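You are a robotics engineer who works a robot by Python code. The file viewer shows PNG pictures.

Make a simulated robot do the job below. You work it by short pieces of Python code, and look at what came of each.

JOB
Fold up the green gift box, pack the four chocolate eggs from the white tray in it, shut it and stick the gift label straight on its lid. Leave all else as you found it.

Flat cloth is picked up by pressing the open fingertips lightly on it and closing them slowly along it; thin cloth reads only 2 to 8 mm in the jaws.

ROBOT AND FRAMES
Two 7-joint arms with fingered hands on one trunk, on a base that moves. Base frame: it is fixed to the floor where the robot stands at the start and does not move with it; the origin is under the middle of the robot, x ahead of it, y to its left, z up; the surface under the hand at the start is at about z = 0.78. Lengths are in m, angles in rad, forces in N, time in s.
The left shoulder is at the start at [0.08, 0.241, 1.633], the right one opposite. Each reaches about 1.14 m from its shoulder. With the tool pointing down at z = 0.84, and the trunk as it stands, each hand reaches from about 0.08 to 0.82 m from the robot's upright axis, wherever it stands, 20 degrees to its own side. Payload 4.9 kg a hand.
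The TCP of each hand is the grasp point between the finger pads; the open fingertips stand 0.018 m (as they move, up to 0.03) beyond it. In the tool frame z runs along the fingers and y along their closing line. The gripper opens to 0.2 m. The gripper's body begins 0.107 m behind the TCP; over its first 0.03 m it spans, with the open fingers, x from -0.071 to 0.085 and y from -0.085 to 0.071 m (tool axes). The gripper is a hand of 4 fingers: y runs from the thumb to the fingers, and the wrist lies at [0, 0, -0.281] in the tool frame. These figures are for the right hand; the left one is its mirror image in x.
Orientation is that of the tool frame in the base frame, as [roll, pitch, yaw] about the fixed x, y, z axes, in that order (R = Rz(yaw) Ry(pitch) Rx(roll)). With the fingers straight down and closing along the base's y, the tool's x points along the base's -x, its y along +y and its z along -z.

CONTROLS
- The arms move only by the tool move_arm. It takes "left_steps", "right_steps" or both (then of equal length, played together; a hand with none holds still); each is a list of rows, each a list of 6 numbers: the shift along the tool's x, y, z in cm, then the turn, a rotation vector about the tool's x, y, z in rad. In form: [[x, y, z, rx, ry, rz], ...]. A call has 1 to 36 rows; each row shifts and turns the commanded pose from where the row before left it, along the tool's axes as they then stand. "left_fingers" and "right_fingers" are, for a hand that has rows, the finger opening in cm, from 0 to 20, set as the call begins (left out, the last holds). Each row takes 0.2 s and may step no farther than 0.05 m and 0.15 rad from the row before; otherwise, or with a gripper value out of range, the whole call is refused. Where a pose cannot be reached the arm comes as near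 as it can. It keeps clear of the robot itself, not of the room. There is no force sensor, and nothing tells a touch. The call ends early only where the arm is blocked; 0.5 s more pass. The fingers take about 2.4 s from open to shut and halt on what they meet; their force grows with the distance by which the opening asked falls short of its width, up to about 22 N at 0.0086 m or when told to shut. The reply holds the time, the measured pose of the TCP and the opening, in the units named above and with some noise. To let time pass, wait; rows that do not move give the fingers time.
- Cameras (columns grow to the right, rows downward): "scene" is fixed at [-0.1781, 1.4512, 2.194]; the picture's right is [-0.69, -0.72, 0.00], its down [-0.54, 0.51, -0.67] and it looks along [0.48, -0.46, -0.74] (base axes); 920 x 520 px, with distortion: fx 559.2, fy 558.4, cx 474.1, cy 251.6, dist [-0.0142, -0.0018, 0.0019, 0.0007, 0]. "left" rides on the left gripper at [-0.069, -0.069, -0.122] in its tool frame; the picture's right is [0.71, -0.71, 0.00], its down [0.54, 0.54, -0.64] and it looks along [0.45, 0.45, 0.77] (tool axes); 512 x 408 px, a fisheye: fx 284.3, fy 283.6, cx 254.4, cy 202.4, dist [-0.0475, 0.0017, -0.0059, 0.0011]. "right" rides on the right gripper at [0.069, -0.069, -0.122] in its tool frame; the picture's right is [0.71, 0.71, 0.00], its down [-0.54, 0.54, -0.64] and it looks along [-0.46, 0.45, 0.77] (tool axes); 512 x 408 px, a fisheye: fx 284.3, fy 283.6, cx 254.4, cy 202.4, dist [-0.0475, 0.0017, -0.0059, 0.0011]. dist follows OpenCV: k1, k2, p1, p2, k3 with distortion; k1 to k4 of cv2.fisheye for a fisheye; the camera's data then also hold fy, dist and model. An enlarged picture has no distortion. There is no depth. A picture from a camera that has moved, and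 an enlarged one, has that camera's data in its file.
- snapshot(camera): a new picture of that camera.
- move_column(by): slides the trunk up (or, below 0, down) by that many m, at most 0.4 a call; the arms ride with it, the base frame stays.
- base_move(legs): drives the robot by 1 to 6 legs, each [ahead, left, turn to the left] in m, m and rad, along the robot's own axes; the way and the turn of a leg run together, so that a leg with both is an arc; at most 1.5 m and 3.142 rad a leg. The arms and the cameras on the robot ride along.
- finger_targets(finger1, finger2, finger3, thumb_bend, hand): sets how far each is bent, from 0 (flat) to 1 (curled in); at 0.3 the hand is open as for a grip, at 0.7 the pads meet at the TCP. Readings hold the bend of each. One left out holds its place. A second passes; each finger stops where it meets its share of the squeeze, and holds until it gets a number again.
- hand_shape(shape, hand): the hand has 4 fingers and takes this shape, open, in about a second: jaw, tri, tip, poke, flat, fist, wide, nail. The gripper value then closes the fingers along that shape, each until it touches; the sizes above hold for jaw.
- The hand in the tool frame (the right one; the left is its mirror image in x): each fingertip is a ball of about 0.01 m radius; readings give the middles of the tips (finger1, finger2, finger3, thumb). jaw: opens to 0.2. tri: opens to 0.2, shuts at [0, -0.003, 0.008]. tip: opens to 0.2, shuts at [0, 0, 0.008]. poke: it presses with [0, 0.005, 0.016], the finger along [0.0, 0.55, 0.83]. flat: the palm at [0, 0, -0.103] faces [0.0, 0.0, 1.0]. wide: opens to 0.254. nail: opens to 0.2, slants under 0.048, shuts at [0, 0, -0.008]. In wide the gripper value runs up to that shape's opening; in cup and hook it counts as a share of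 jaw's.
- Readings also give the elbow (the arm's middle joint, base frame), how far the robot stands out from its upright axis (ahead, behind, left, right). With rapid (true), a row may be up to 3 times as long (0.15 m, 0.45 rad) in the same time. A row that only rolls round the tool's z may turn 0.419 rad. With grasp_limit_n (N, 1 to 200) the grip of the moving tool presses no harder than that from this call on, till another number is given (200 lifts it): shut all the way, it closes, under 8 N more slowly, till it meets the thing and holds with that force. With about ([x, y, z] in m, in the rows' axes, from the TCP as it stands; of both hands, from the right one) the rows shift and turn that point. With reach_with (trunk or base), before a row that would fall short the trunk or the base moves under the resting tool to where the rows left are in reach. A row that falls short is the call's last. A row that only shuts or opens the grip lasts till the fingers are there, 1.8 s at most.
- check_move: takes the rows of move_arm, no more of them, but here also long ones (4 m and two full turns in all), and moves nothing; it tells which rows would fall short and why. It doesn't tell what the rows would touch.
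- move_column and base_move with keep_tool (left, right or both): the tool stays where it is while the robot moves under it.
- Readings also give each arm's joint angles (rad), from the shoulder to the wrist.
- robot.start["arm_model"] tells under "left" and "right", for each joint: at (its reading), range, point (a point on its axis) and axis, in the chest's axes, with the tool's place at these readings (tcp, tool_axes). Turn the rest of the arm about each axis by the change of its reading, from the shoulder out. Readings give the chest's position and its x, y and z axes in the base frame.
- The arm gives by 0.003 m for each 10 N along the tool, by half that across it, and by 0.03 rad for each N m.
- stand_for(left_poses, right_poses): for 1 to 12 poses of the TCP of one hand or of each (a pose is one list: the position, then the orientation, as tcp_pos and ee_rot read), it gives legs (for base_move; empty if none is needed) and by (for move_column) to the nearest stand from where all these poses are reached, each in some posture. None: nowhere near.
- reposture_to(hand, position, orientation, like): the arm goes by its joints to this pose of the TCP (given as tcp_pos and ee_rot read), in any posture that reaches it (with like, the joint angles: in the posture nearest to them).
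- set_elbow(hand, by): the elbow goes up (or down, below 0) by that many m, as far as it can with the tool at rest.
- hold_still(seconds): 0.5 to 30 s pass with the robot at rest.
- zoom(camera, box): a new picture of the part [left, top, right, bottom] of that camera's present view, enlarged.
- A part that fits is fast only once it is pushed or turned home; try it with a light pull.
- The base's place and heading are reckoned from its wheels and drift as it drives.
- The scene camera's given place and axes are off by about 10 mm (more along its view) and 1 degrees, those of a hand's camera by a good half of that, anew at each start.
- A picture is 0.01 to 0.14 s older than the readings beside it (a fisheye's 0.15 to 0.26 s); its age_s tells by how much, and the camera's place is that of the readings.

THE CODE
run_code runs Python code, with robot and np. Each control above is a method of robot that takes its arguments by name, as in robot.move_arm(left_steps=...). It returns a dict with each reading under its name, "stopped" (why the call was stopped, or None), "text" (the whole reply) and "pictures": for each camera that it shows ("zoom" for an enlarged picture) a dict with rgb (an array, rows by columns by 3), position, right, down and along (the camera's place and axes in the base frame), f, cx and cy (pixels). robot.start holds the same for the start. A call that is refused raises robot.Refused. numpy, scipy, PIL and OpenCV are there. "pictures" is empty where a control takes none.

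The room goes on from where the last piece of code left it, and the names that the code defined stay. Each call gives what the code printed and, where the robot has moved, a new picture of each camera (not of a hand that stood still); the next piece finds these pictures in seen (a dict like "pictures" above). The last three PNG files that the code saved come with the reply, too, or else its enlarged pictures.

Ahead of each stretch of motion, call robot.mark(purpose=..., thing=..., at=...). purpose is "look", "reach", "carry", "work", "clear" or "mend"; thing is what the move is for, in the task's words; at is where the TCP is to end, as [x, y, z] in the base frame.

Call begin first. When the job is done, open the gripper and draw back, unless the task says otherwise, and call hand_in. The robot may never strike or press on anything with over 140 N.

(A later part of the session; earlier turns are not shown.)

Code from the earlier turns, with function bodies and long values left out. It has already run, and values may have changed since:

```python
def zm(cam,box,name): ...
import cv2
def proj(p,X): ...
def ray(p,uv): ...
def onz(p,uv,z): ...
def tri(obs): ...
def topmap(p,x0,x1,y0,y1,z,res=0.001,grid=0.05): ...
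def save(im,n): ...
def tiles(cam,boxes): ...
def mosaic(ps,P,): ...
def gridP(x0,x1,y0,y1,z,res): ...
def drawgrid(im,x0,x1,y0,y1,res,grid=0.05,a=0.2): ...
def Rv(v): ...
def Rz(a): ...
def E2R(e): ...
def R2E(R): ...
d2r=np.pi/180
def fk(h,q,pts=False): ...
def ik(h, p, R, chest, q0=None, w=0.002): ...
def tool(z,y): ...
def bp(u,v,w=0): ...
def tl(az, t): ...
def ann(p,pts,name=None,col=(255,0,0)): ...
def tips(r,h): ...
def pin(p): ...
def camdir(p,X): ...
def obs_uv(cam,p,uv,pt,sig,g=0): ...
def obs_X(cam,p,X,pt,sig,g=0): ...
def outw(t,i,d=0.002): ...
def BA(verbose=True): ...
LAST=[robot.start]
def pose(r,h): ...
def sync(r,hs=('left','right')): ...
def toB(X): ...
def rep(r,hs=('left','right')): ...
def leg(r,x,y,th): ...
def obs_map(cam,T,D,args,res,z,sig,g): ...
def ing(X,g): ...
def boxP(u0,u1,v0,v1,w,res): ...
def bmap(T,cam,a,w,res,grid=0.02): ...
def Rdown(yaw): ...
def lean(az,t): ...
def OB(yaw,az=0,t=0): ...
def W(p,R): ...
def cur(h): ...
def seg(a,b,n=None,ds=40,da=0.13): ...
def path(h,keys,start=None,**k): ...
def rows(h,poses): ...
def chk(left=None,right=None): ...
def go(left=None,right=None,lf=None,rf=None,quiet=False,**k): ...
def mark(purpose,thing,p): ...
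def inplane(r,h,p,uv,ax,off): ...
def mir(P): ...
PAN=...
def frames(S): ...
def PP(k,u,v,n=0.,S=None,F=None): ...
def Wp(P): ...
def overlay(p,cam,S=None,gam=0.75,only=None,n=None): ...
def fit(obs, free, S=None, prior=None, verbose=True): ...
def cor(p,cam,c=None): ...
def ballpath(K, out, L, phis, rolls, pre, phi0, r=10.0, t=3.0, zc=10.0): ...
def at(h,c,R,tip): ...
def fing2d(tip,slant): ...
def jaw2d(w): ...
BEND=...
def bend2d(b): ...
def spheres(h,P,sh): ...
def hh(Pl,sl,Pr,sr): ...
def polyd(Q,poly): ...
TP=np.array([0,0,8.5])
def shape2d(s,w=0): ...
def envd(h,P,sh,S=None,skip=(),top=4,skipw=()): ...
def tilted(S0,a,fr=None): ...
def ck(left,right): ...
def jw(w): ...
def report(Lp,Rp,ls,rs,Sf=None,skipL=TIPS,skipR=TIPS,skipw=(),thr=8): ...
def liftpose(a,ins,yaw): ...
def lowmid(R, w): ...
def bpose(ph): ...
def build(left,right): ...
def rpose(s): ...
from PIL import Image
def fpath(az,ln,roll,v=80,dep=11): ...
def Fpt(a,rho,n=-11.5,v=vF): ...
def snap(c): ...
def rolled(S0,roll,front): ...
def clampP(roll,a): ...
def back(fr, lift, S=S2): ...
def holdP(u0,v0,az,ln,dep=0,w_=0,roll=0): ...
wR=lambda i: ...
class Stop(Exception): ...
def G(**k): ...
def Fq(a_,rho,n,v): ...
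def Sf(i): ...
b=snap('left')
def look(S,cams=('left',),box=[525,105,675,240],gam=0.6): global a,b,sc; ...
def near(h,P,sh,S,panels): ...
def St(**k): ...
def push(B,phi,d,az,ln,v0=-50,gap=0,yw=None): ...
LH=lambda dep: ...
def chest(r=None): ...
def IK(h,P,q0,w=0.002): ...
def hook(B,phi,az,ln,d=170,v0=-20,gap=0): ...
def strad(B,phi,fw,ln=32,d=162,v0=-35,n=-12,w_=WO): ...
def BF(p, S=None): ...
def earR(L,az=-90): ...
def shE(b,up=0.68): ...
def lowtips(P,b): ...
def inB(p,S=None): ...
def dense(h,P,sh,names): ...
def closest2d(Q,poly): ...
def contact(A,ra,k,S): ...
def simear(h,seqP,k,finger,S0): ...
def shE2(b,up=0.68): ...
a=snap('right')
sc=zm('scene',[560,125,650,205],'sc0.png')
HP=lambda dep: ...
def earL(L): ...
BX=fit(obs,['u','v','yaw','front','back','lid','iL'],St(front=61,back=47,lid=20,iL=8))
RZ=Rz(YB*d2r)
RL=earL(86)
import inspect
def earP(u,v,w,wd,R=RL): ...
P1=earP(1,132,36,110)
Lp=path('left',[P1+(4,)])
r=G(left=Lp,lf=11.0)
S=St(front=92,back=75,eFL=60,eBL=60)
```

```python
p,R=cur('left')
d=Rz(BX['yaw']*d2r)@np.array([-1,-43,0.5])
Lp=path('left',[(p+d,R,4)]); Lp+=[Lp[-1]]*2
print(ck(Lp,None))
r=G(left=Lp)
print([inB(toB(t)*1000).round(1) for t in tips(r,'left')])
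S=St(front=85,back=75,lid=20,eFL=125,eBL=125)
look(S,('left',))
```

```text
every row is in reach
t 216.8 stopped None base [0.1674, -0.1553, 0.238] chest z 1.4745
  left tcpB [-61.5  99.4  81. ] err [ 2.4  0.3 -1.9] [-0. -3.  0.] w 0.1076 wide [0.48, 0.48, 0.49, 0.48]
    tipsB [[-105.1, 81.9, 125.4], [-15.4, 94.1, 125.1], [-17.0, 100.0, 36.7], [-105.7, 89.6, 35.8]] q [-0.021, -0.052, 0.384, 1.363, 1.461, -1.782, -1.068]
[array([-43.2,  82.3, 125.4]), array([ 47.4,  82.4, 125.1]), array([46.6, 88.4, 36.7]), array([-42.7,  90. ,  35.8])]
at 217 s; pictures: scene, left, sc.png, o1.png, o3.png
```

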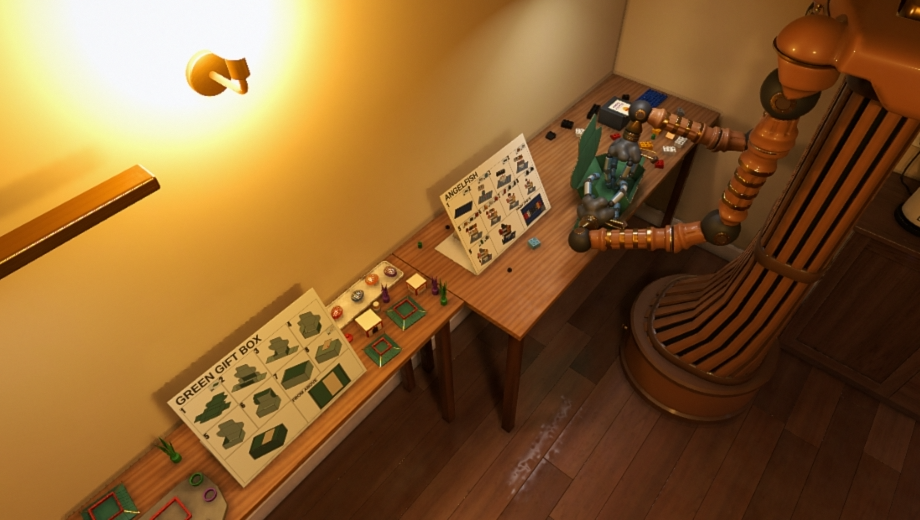

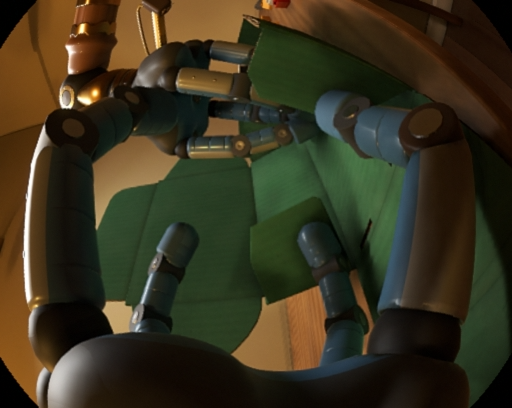

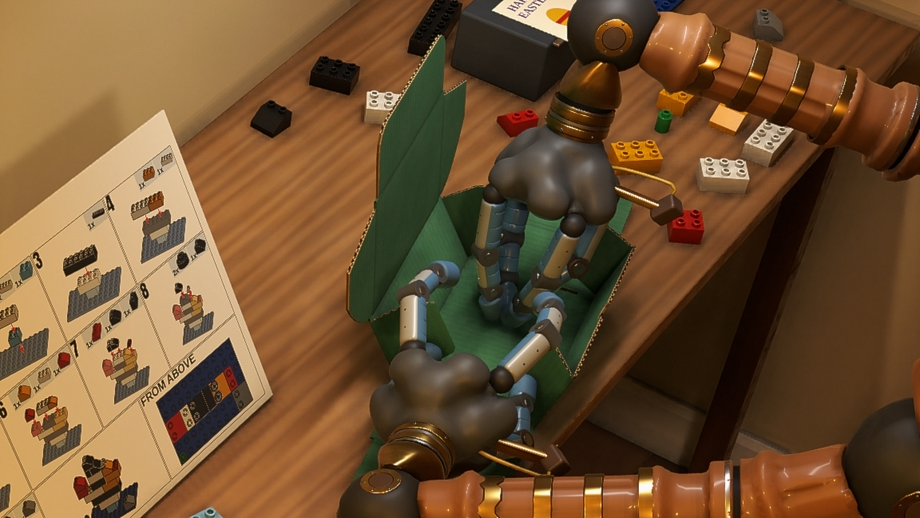

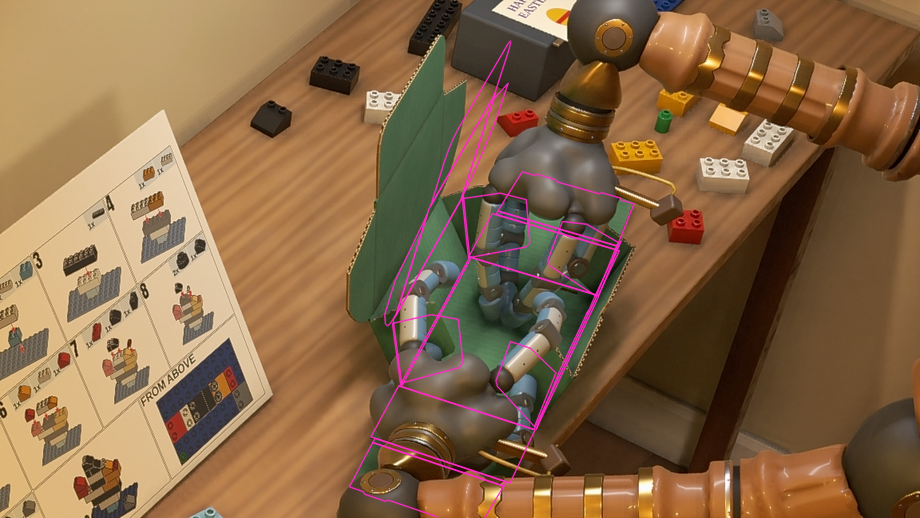

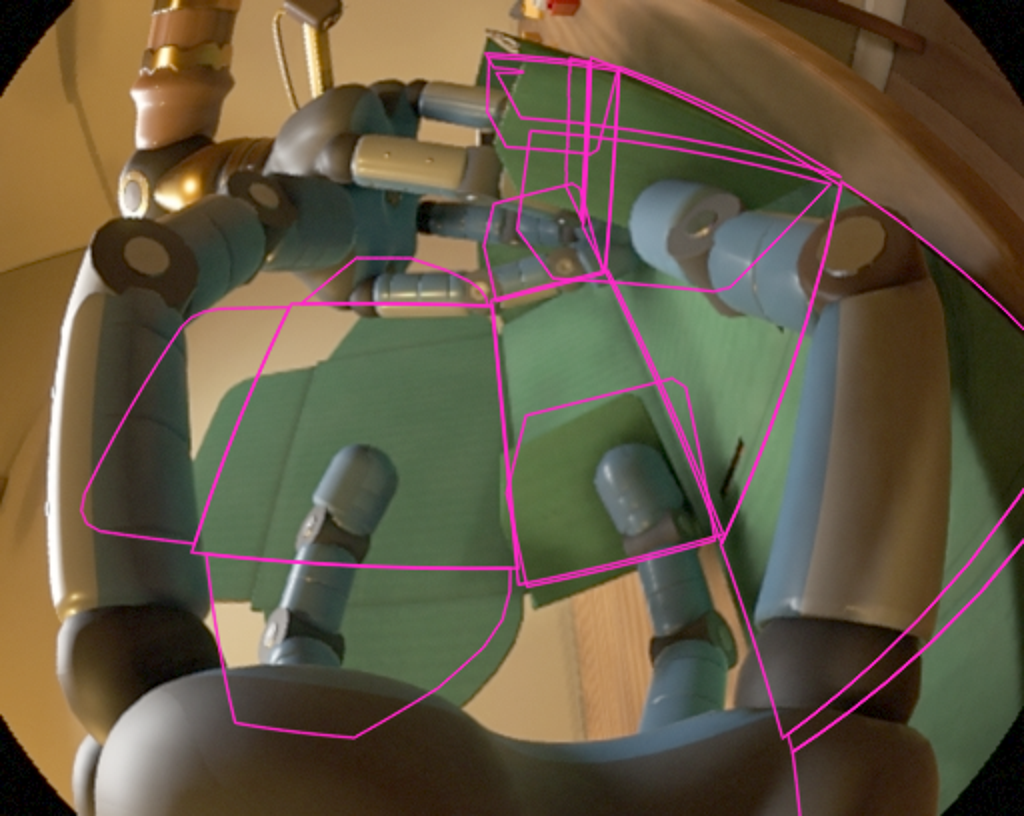

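```python
obs=[('scene',sc,(575,375),'front',(-143.5,105,0)),('scene',sc,(634,246),'front',(-143.5,-105,0)),('scene',sc,(369,319),'back',(144.5,105,0)),('scene',sc,(441,197),'back',(144.5,-105,0)),
('left',b,(533/2,608/2),'back',(144.5,105,0)),('left',b,(502/2,448/2),'eBL',(139.5,142,0)),('left',b,(632/2,394/2),'eBL',(126,167,0)),('scene',sc,(557,352),'eFL',(-139.5,142,0)),('scene',sc,(466,82),'dR',(243,-166.5,0))]
S1=fit(obs,['front','back','lid','eFL','eBL'],St(front=62,back=55,eFL=120,eBL=120))
look(S1,('left','right'))
```

```text
{'front': 73.1, 'back': 74.2, 'lid': -2.0, 'eFL': 139.3, 'eBL': 116.5} res [ 3.1  0.8 19.5 18.9  9.5 17.5 37.2  2.7  6.1]
at 217 s; pictures: o1.png, o3.png, o2.png
```

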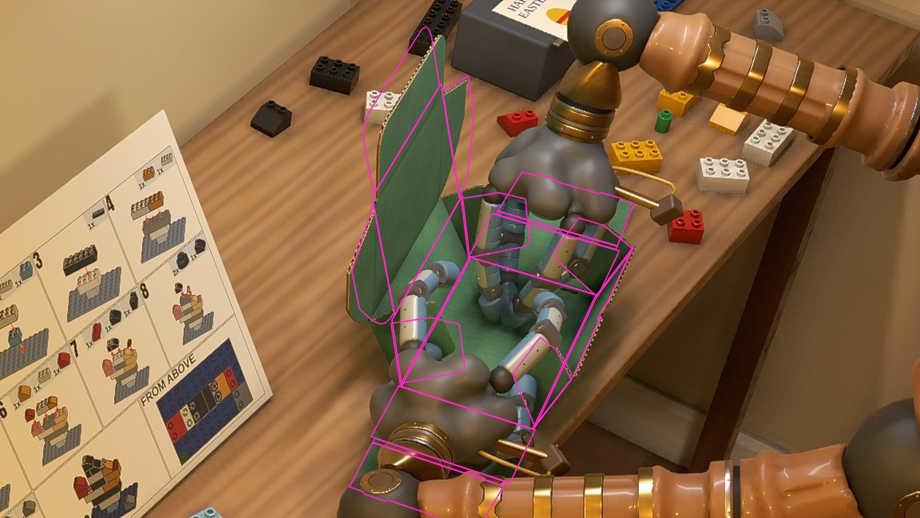

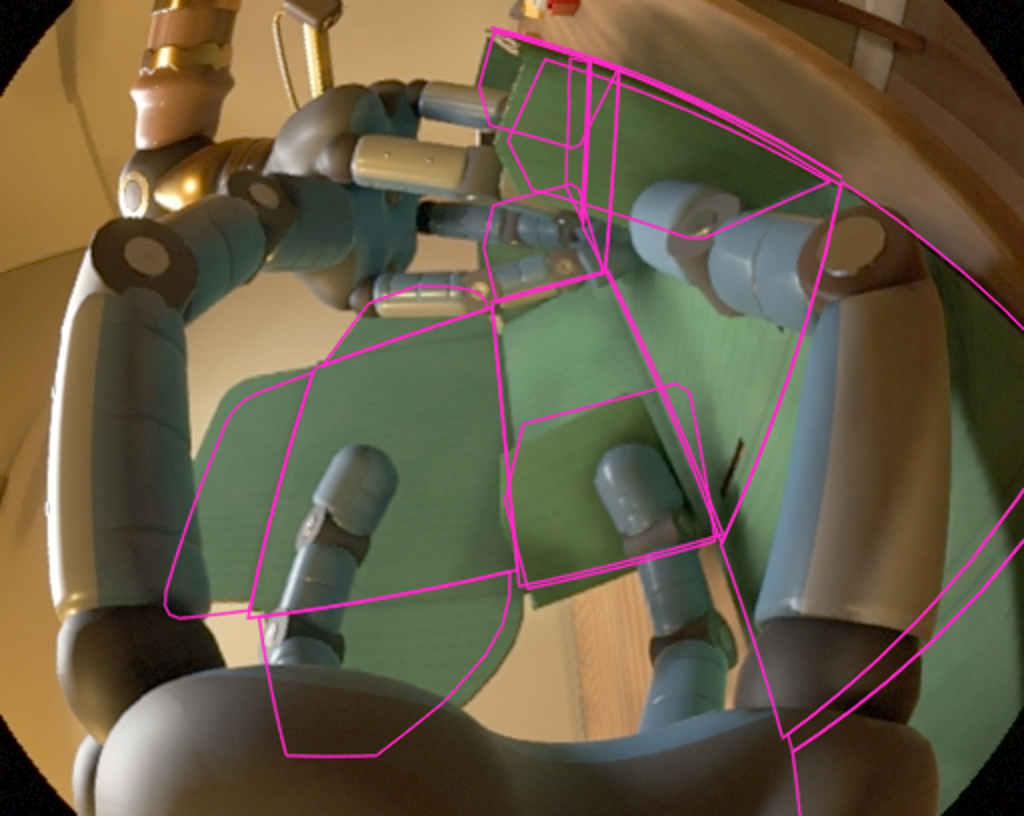

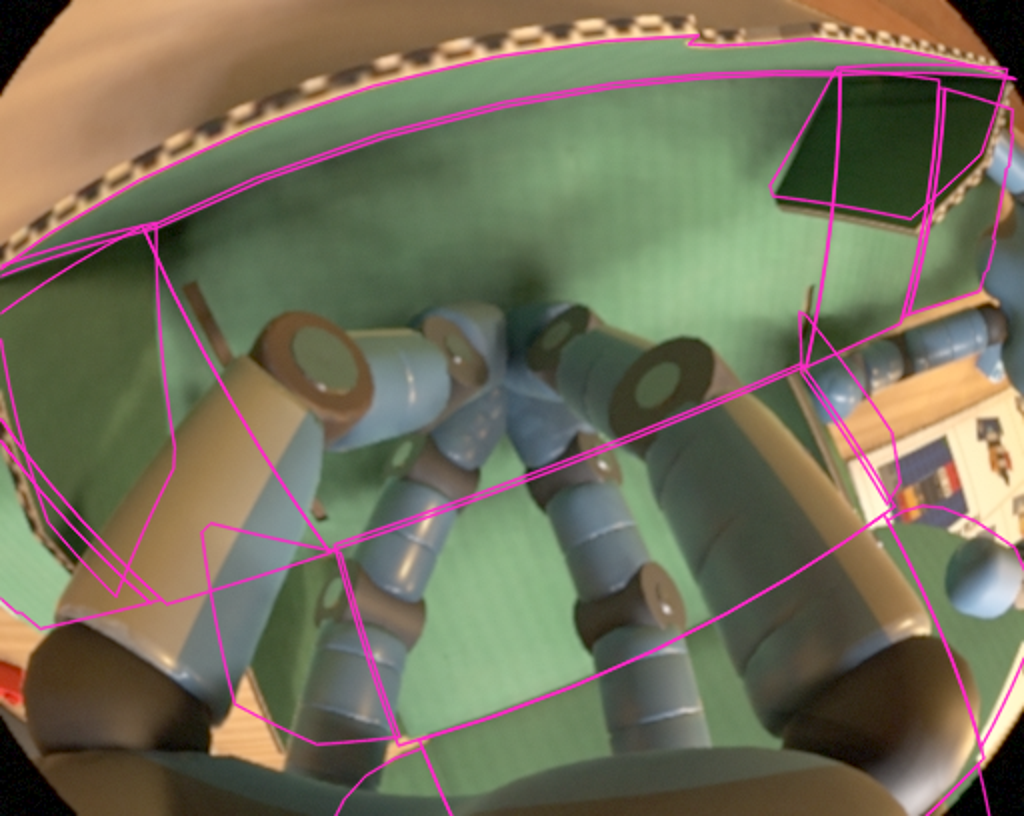

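```python
obs=[('scene',sc,(575,375),'front',(-143.5,105,0)),('scene',sc,(634,246),'front',(-143.5,-105,0)),('scene',sc,(369,319),'back',(144.5,105,0)),('scene',sc,(441,197),'back',(144.5,-105,0)),
('left',b,(533/2,608/2),'back',(144.5,105,0)),('left',b,(502/2,448/2),'eBL',(126,167,0)),('left',b,(632/2,394/2),'eBL',(74,167,0)),('scene',sc,(557,352),'eFL',(-139.5,142,0)),('scene',sc,(466,82),'dR',(243,-166.5,0)),
('right',a,(777/2,203/2),'eFL',(-74,167,0)),('right',a,(920/2,228/2),'eFL',(-126,167,0))]
S1=fit(obs,['front','back','lid','eFL','eBL'],St(front=72,back=55,eFL=120,eBL=120))
look(S1,('left',))
```

```text
{'front': 72.9, 'back': 59.4, 'lid': 24.4, 'eFL': 137.4, 'eBL': 126.5} res [3.1 1.1 1.5 1.1 2.2 3.5 1.1 2.7 2.8 0.6 1.2]
at 217 s; pictures: sc.png, o1.png, o3.png
```

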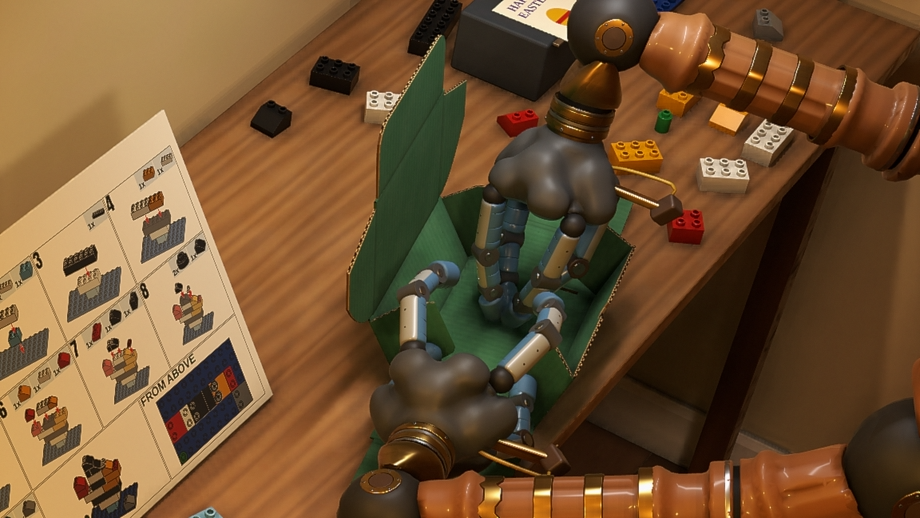

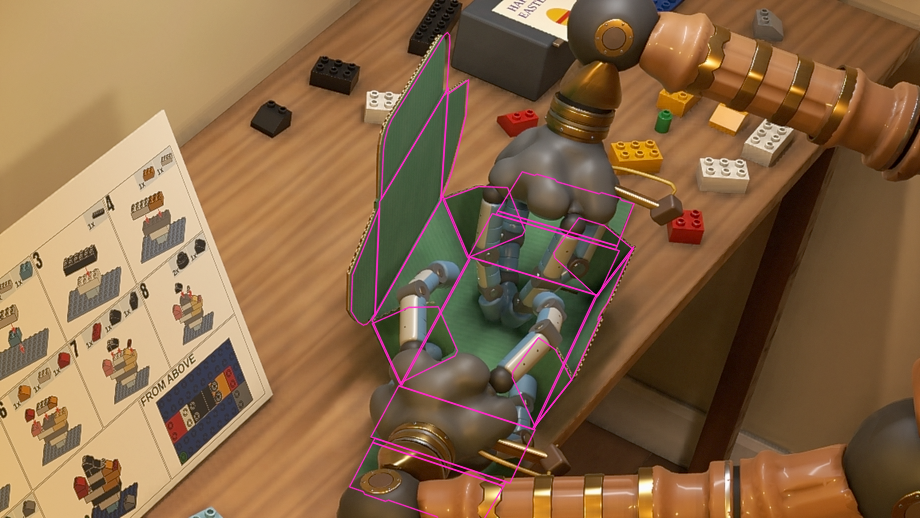

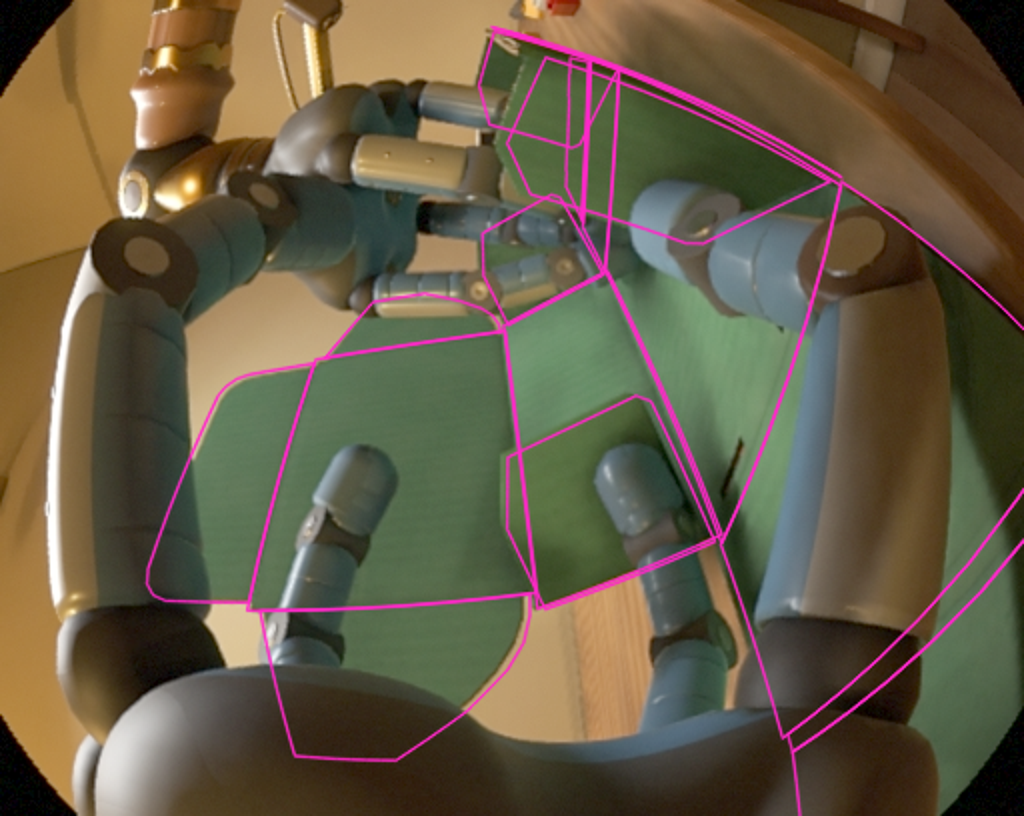

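```python
BX.update(front=73,back=60,lid=24.4,eFL=68,eBL=63)
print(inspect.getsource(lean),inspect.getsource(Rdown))
r=LAST[0]; print(np.array(r['left_fingertips'])*1000)
def RLw(ln,yw=0,ro=0): return RZ@Rz(yw*d2r)@OB(-45+ro,90,ln)
def tipsP(P,wd,h='left'):
    r_=wd/2+10; sx=1 if h=='right' else -1; z=np.interp(wd,[0,100,200],[8,8,8])
    A=np.array([[sx*r_,0,z],[0,r_,z],[-sx*r_,0,z],[0,-r_,z]]); return np.array([inB(P[0]+P[1]@x) for x in A]).round(1)
def thP(u,v,w,ln,yw,ro,wd=107.6): return at('left',BF((u,v,w)),RLw(ln,yw,ro),np.array([0,-(wd/2+10),8.]))
q0=r['left_joint angles']
for ln,yw,ro in [(70,15,12),(70,15,-12),(60,15,-12),(70,25,-12),(65,20,-10)]:
    P=thP(-62,267,-3,ln,yw,ro); print((ln,yw,ro),tipsP(P,107.6).tolist(),IK('left',P,q0)); print('   ',envd('left',P,jw(107.6),BX,(),4))
```

```text
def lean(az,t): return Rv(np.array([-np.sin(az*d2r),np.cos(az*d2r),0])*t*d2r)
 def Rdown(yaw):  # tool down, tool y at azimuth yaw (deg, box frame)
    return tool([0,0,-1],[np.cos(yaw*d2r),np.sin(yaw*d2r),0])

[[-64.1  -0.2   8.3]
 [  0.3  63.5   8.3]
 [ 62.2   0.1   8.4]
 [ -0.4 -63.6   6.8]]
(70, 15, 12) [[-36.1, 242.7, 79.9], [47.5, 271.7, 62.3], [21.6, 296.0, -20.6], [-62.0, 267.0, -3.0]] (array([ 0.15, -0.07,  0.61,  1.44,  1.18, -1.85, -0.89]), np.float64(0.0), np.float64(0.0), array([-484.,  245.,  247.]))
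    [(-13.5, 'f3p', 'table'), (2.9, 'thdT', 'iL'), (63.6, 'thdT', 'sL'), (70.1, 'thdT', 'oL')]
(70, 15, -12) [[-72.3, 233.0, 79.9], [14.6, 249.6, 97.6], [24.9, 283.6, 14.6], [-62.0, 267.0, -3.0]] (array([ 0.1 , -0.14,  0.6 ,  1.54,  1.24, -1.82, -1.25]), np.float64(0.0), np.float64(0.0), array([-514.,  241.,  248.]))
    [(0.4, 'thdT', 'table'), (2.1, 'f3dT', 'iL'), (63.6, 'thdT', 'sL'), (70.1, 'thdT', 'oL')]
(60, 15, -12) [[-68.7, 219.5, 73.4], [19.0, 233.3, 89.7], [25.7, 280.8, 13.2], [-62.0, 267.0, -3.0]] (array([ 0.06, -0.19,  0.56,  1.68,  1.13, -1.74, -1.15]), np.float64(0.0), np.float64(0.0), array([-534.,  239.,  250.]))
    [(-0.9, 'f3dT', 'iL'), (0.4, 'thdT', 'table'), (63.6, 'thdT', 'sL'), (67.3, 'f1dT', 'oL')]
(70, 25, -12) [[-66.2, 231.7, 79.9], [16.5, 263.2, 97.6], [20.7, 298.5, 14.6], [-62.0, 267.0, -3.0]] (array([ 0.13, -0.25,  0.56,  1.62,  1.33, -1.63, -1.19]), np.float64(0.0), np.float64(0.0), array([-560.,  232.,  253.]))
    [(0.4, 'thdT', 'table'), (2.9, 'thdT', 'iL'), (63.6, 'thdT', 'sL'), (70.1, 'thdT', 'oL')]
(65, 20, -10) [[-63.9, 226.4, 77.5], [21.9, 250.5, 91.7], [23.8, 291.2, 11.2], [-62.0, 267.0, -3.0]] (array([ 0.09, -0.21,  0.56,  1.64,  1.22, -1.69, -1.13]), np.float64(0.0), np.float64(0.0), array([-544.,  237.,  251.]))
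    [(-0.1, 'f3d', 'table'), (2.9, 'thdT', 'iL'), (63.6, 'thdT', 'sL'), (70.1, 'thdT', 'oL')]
at 217 s; pictures: none, as the robot has not moved
```

```python
wd=107.6
p,R=cur('left')
K=[(p+Rz(BX['yaw']*d2r)@np.array([0,75,8]),R,3),thP(-54,235,42,78,10,-6)+(3,),thP(-68,280,26,71,20,-12)+(2,),thP(-73,284,6,70,22,-13)+(2,)]
Lp=path('left',K)
report(Lp,None,jw(wd),jw(0),BX,skipL=(),skipw=('eFL','eBL'))
print(ck(Lp,None))
```

```text
6 [('L', 7.4, 'thd', 'iL')]
8 [('L', 6.8, 'thdT', 'iL')]
rows 10
every row is in reach
at 217 s; pictures: scene
```

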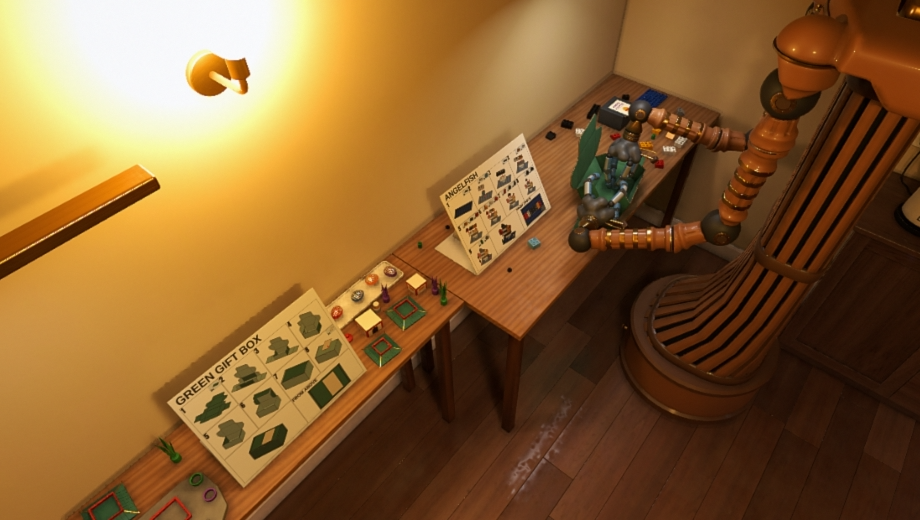

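```python
mark('reach','left side wall of the gift box',Lp[-1][0])
r=G(left=Lp)
print([inB(toB(t)*1000).round(1) for t in tips(r,'left')])
look(BX,('left','right'),box=[515,115,665,250])
```

```text
t 219.2 stopped None base [0.1674, -0.1553, 0.238] chest z 1.474
  left tcpB [-125.9  284.2   56.3] err [ 1.  -0.7 -3.3] [-5. -6.  3.] w 0.1088 wide [0.48, 0.48, 0.48, 0.48]
    tipsB [[-163.8, 240.2, 86.0], [-83.6, 278.9, 105.1], [-80.0, 314.9, 21.6], [-159.9, 275.7, 1.9]] q [0.192, -0.215, 0.569, 1.611, 1.306, -1.758, -1.236]
[array([-80. , 247.1,  86. ]), array([  4.6, 274.6, 105.1]), array([ 13. , 309.8,  21.6]), array([-71.4, 281.7,   1.9])]
at 219 s; pictures: scene, left, o1.png, o3.png, o2.png
```

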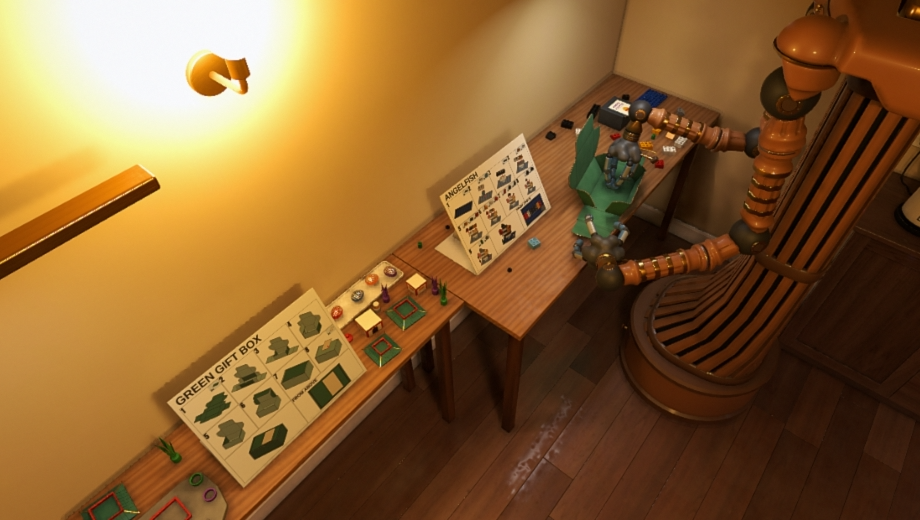

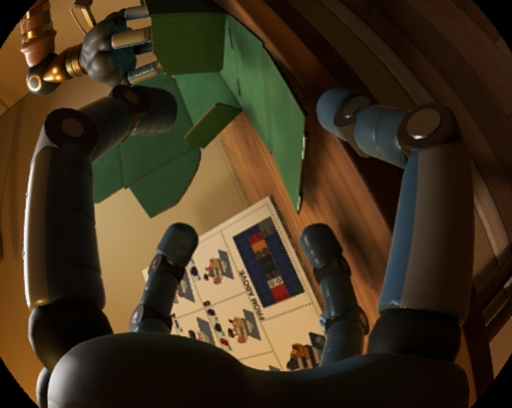

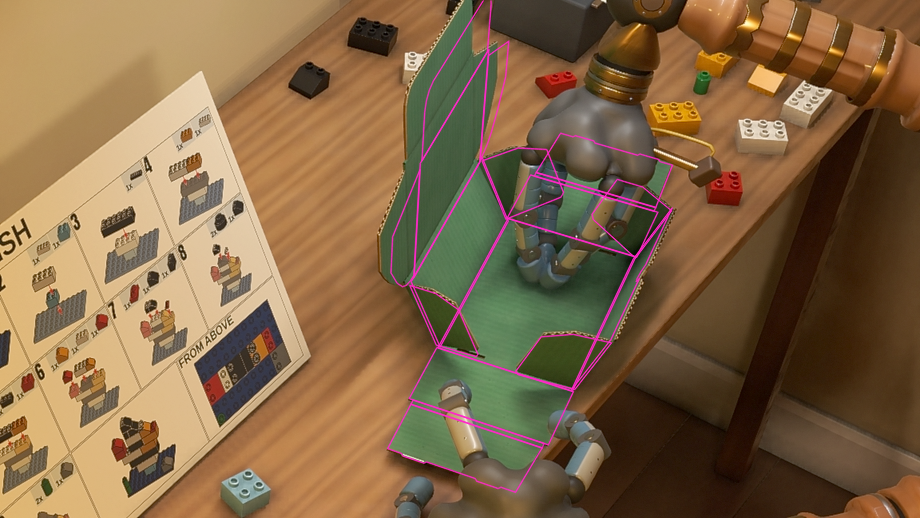

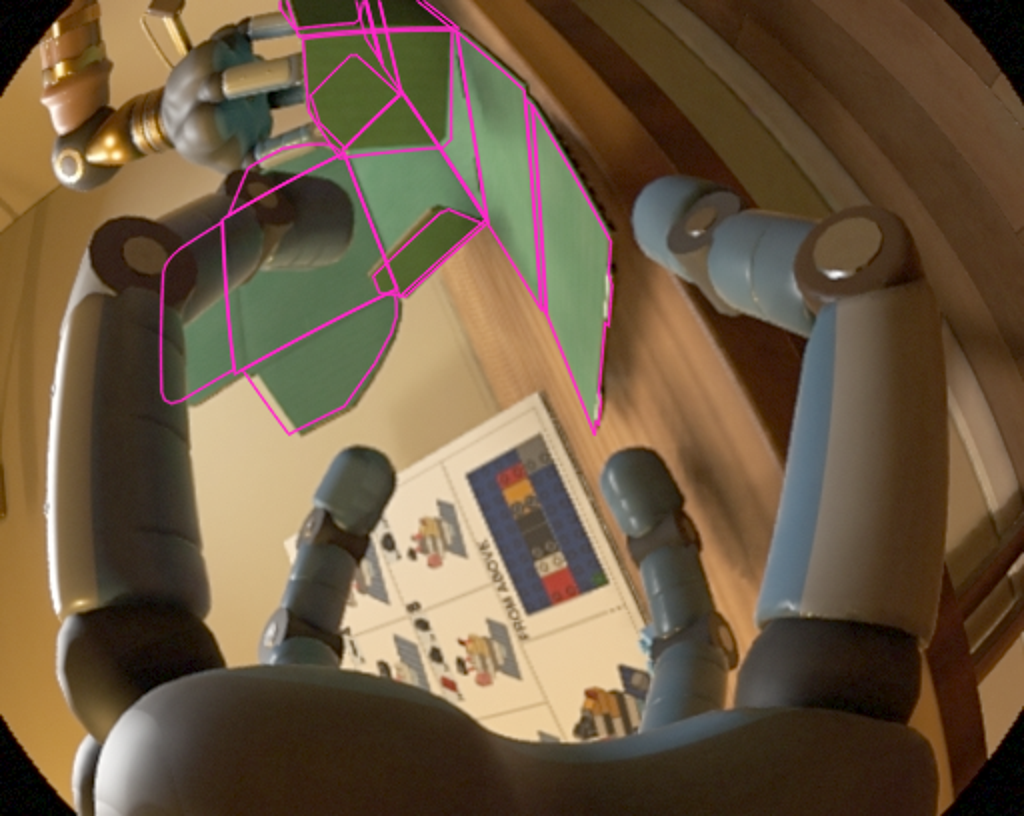

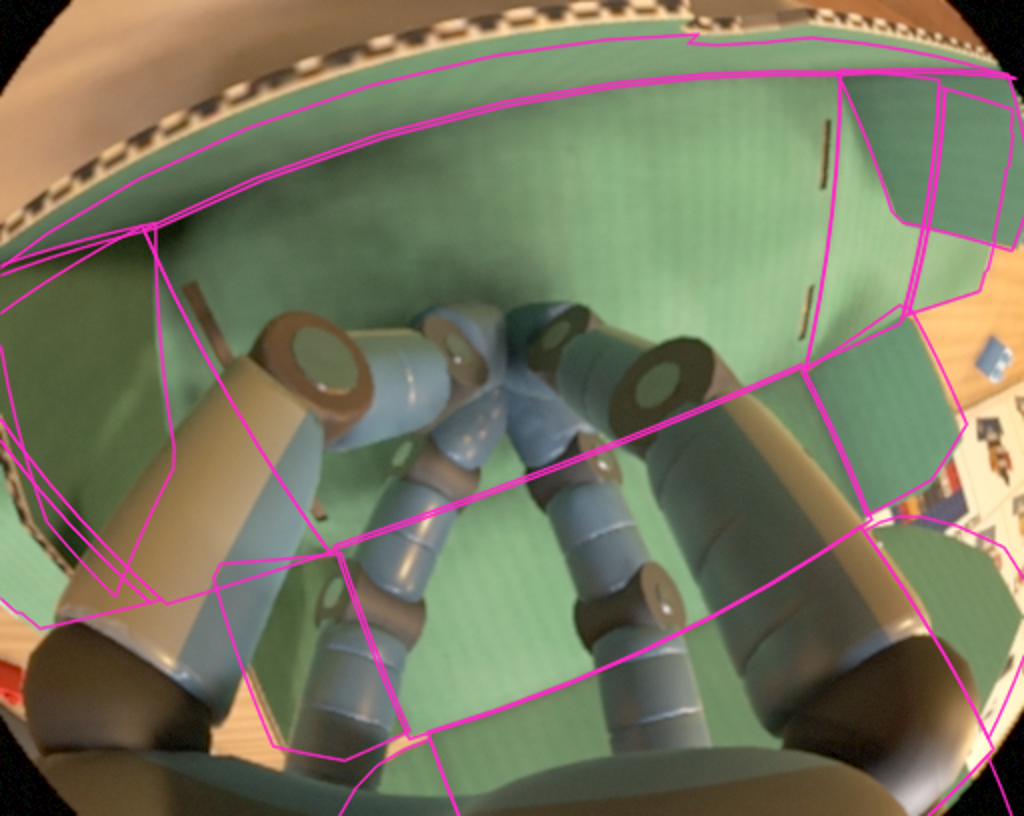

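```python
im=overlay(b,'left',BX,gam=0.5,only=['iL']); pc=cor(b,'left')
vv=np.linspace(50,420,40); E=np.c_[-160+0.085*vv,vv,0*vv]
for x in proj(pc,Wp(E)): cv2.circle(im,(int(x[0]),int(x[1])),1,(0,255,255),-1)
Image.fromarray(im[:300,200:500]).resize((900,900),Image.BICUBIC).save('x.png')
def loP(u,v,w,ln,yw=0,ro=0,wd=107.6):
    r_=wd/2+10; return at('left',BF((u,v,w)),RLw(ln,yw,ro),np.array([r_/2,-r_/2,8.]))
K1=[thP(-64,268,1,70,22,-13)+(1,),thP(-62,265,14,70,22,-13)+(1,),thP(-56,256,30,72,20,-7)+(1,),thP(-52,246,52,76,10,0)+(2,)]
Lp1=path('left',K1)
for P in Lp1: print(tipsP(P,wd).tolist(),envd('left',P,jw(wd),BX,(),2,skipw=('iL',)))
for k in [(-4,236,78,82,4,0),(-4,205,112,86,2,0),(-4,165,135,88,0,0),(-4,125,140,88,0,0)]:
    P=loP(*k); print(tipsP(P,wd).tolist(),IK('left',P,r['left_joint angles']))
```

```text
[[-71.6, 232.5, 83.6], [12.6, 259.0, 102.7], [20.1, 294.5, 20.1], [-64.0, 268.0, 1.0]] [(2.6, 'thdT', 'table'), (64.5, 'thdT', 'sL')]
[[-69.6, 229.5, 96.6], [14.6, 256.0, 115.7], [22.1, 291.5, 33.1], [-62.0, 265.0, 14.0]] [(7.0, 'thdT', 'table'), (62.3, 'thdT', 'sL')]
[[-56.9, 226.2, 115.2], [28.4, 253.7, 125.6], [29.3, 283.4, 40.5], [-56.0, 256.0, 30.0]] [(18.4, 'thd', 'table'), (58.0, 'thdT', 'sL')]
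[[-52.8, 225.3, 127.5], [34.6, 247.0, 132.6], [33.3, 272.6, 46.1], [-54.1, 250.8, 41.0]] [(28.0, 'thd', 'table'), (58.7, 'thdT', 'sL')]
[[-48.2, 224.5, 139.5], [40.6, 240.2, 139.5], [36.9, 261.7, 52.0], [-52.0, 246.0, 52.0]] [(34.9, 'f3m', 'table'), (61.7, 'thdT', 'sL')]
[[-48.1, 220.3, 167.3], [41.9, 226.6, 167.3], [41.0, 239.1, 78.0], [-49.0, 232.9, 78.0]] (array([-0.89, -0.05,  1.53,  1.46,  1.41, -2.  , -0.97]), np.float64(0.4), np.float64(0.001), array([-465.,  264.,  248.]))
[[-48.9, 197.1, 202.0], [41.3, 200.3, 202.0], [41.1, 206.6, 112.0], [-49.1, 203.4, 112.0]] (array([-0.56, -0.05,  1.15,  1.52,  1.5 , -2.  , -0.9 ]), np.float64(0.3), np.float64(0.001), array([-467.,  255.,  248.]))
[[-49.1, 161.9, 225.2], [41.1, 161.9, 225.2], [41.1, 165.0, 135.0], [-49.1, 165.0, 135.0]] (array([ 0.08, -0.04,  0.45,  1.57,  1.53, -1.98, -0.84]), np.float64(0.0), np.float64(0.0), array([-468.,  241.,  247.]))
[[-49.1, 121.9, 230.2], [41.1, 121.9, 230.2], [41.1, 125.0, 140.0], [-49.1, 125.0, 140.0]] (array([ 0.04, -0.08,  0.39,  1.62,  1.56, -1.88, -0.82]), np.float64(0.0), np.float64(0.0), array([-482.,  237.,  246.]))
at 219 s; pictures: x.png
```

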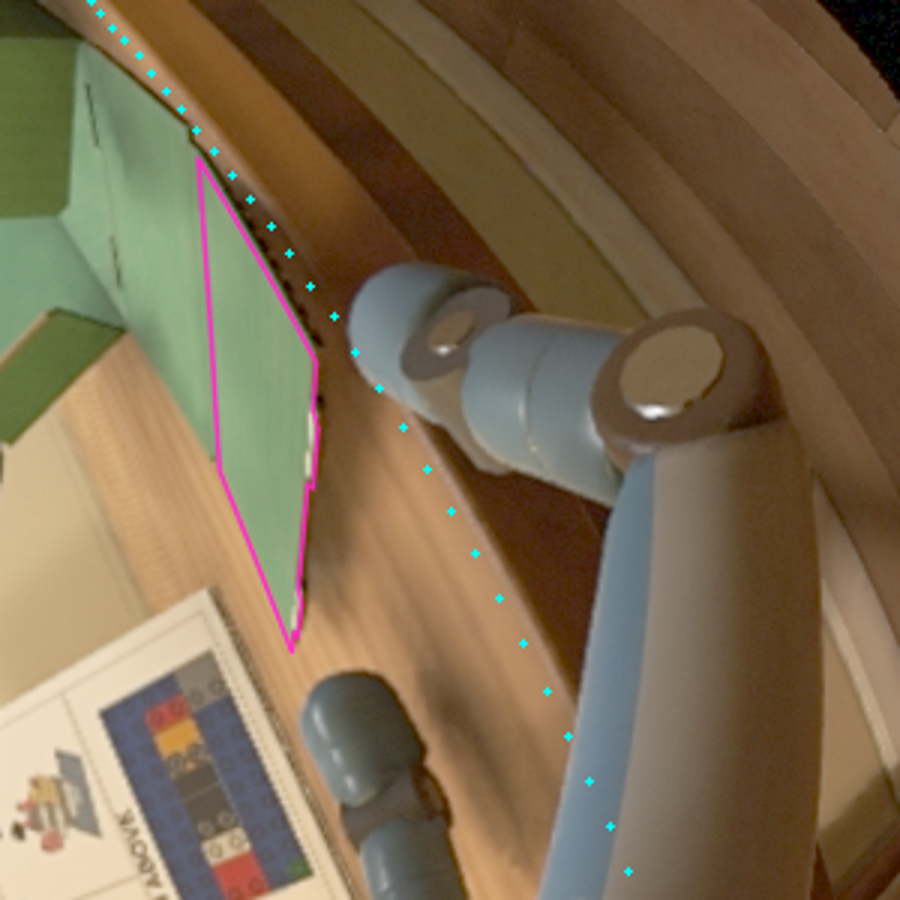

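```python
K1=[thP(-66,268,1,70,22,-13)+(1,),thP(-64,266,11,70,22,-13)+(1,),thP(-60,261,21,70,22,-12)+(1,),thP(-55,253,34,72,20,-6)+(1,),thP(-52,243,54,75,12,0)+(2,)]
Lp1=path('left',K1)
print(ck(Lp1,None))
mark('work','left side wall of the gift box',loP(-4,125,140,82,4,0)[0])
r=G(left=Lp1)
print([inB(toB(t)*1000).round(1) for t in tips(r,'left')])
look(St(oL=20,sL=3,iL=12),('left',),box=[515,115,665,250])
```

```text
every row is in reach
t 220.9 stopped None base [0.1673, -0.1553, 0.238] chest z 1.473
  left tcpB [-89.4 249.4  98.3] err [ 2.2 -2.  -1.3] [ 3. -4.  5.] w 0.1107 wide [0.48, 0.48, 0.48, 0.47]
    tipsB [[-125.5, 215.1, 140.4], [-40.1, 246.7, 140.3], [-47.4, 269.0, 52.4], [-134.7, 237.9, 51.1]] q [0.161, -0.106, 0.539, 1.58, 1.316, -1.892, -0.97]
[array([-45.5, 217. , 140.4]), array([ 43.4, 236.8, 140.3]), array([ 39.2, 259.9,  52.4]), array([-51.6, 240.9,  51.1])]
at 221 s; pictures: scene, left, sc.png, o1.png, o3.png
```

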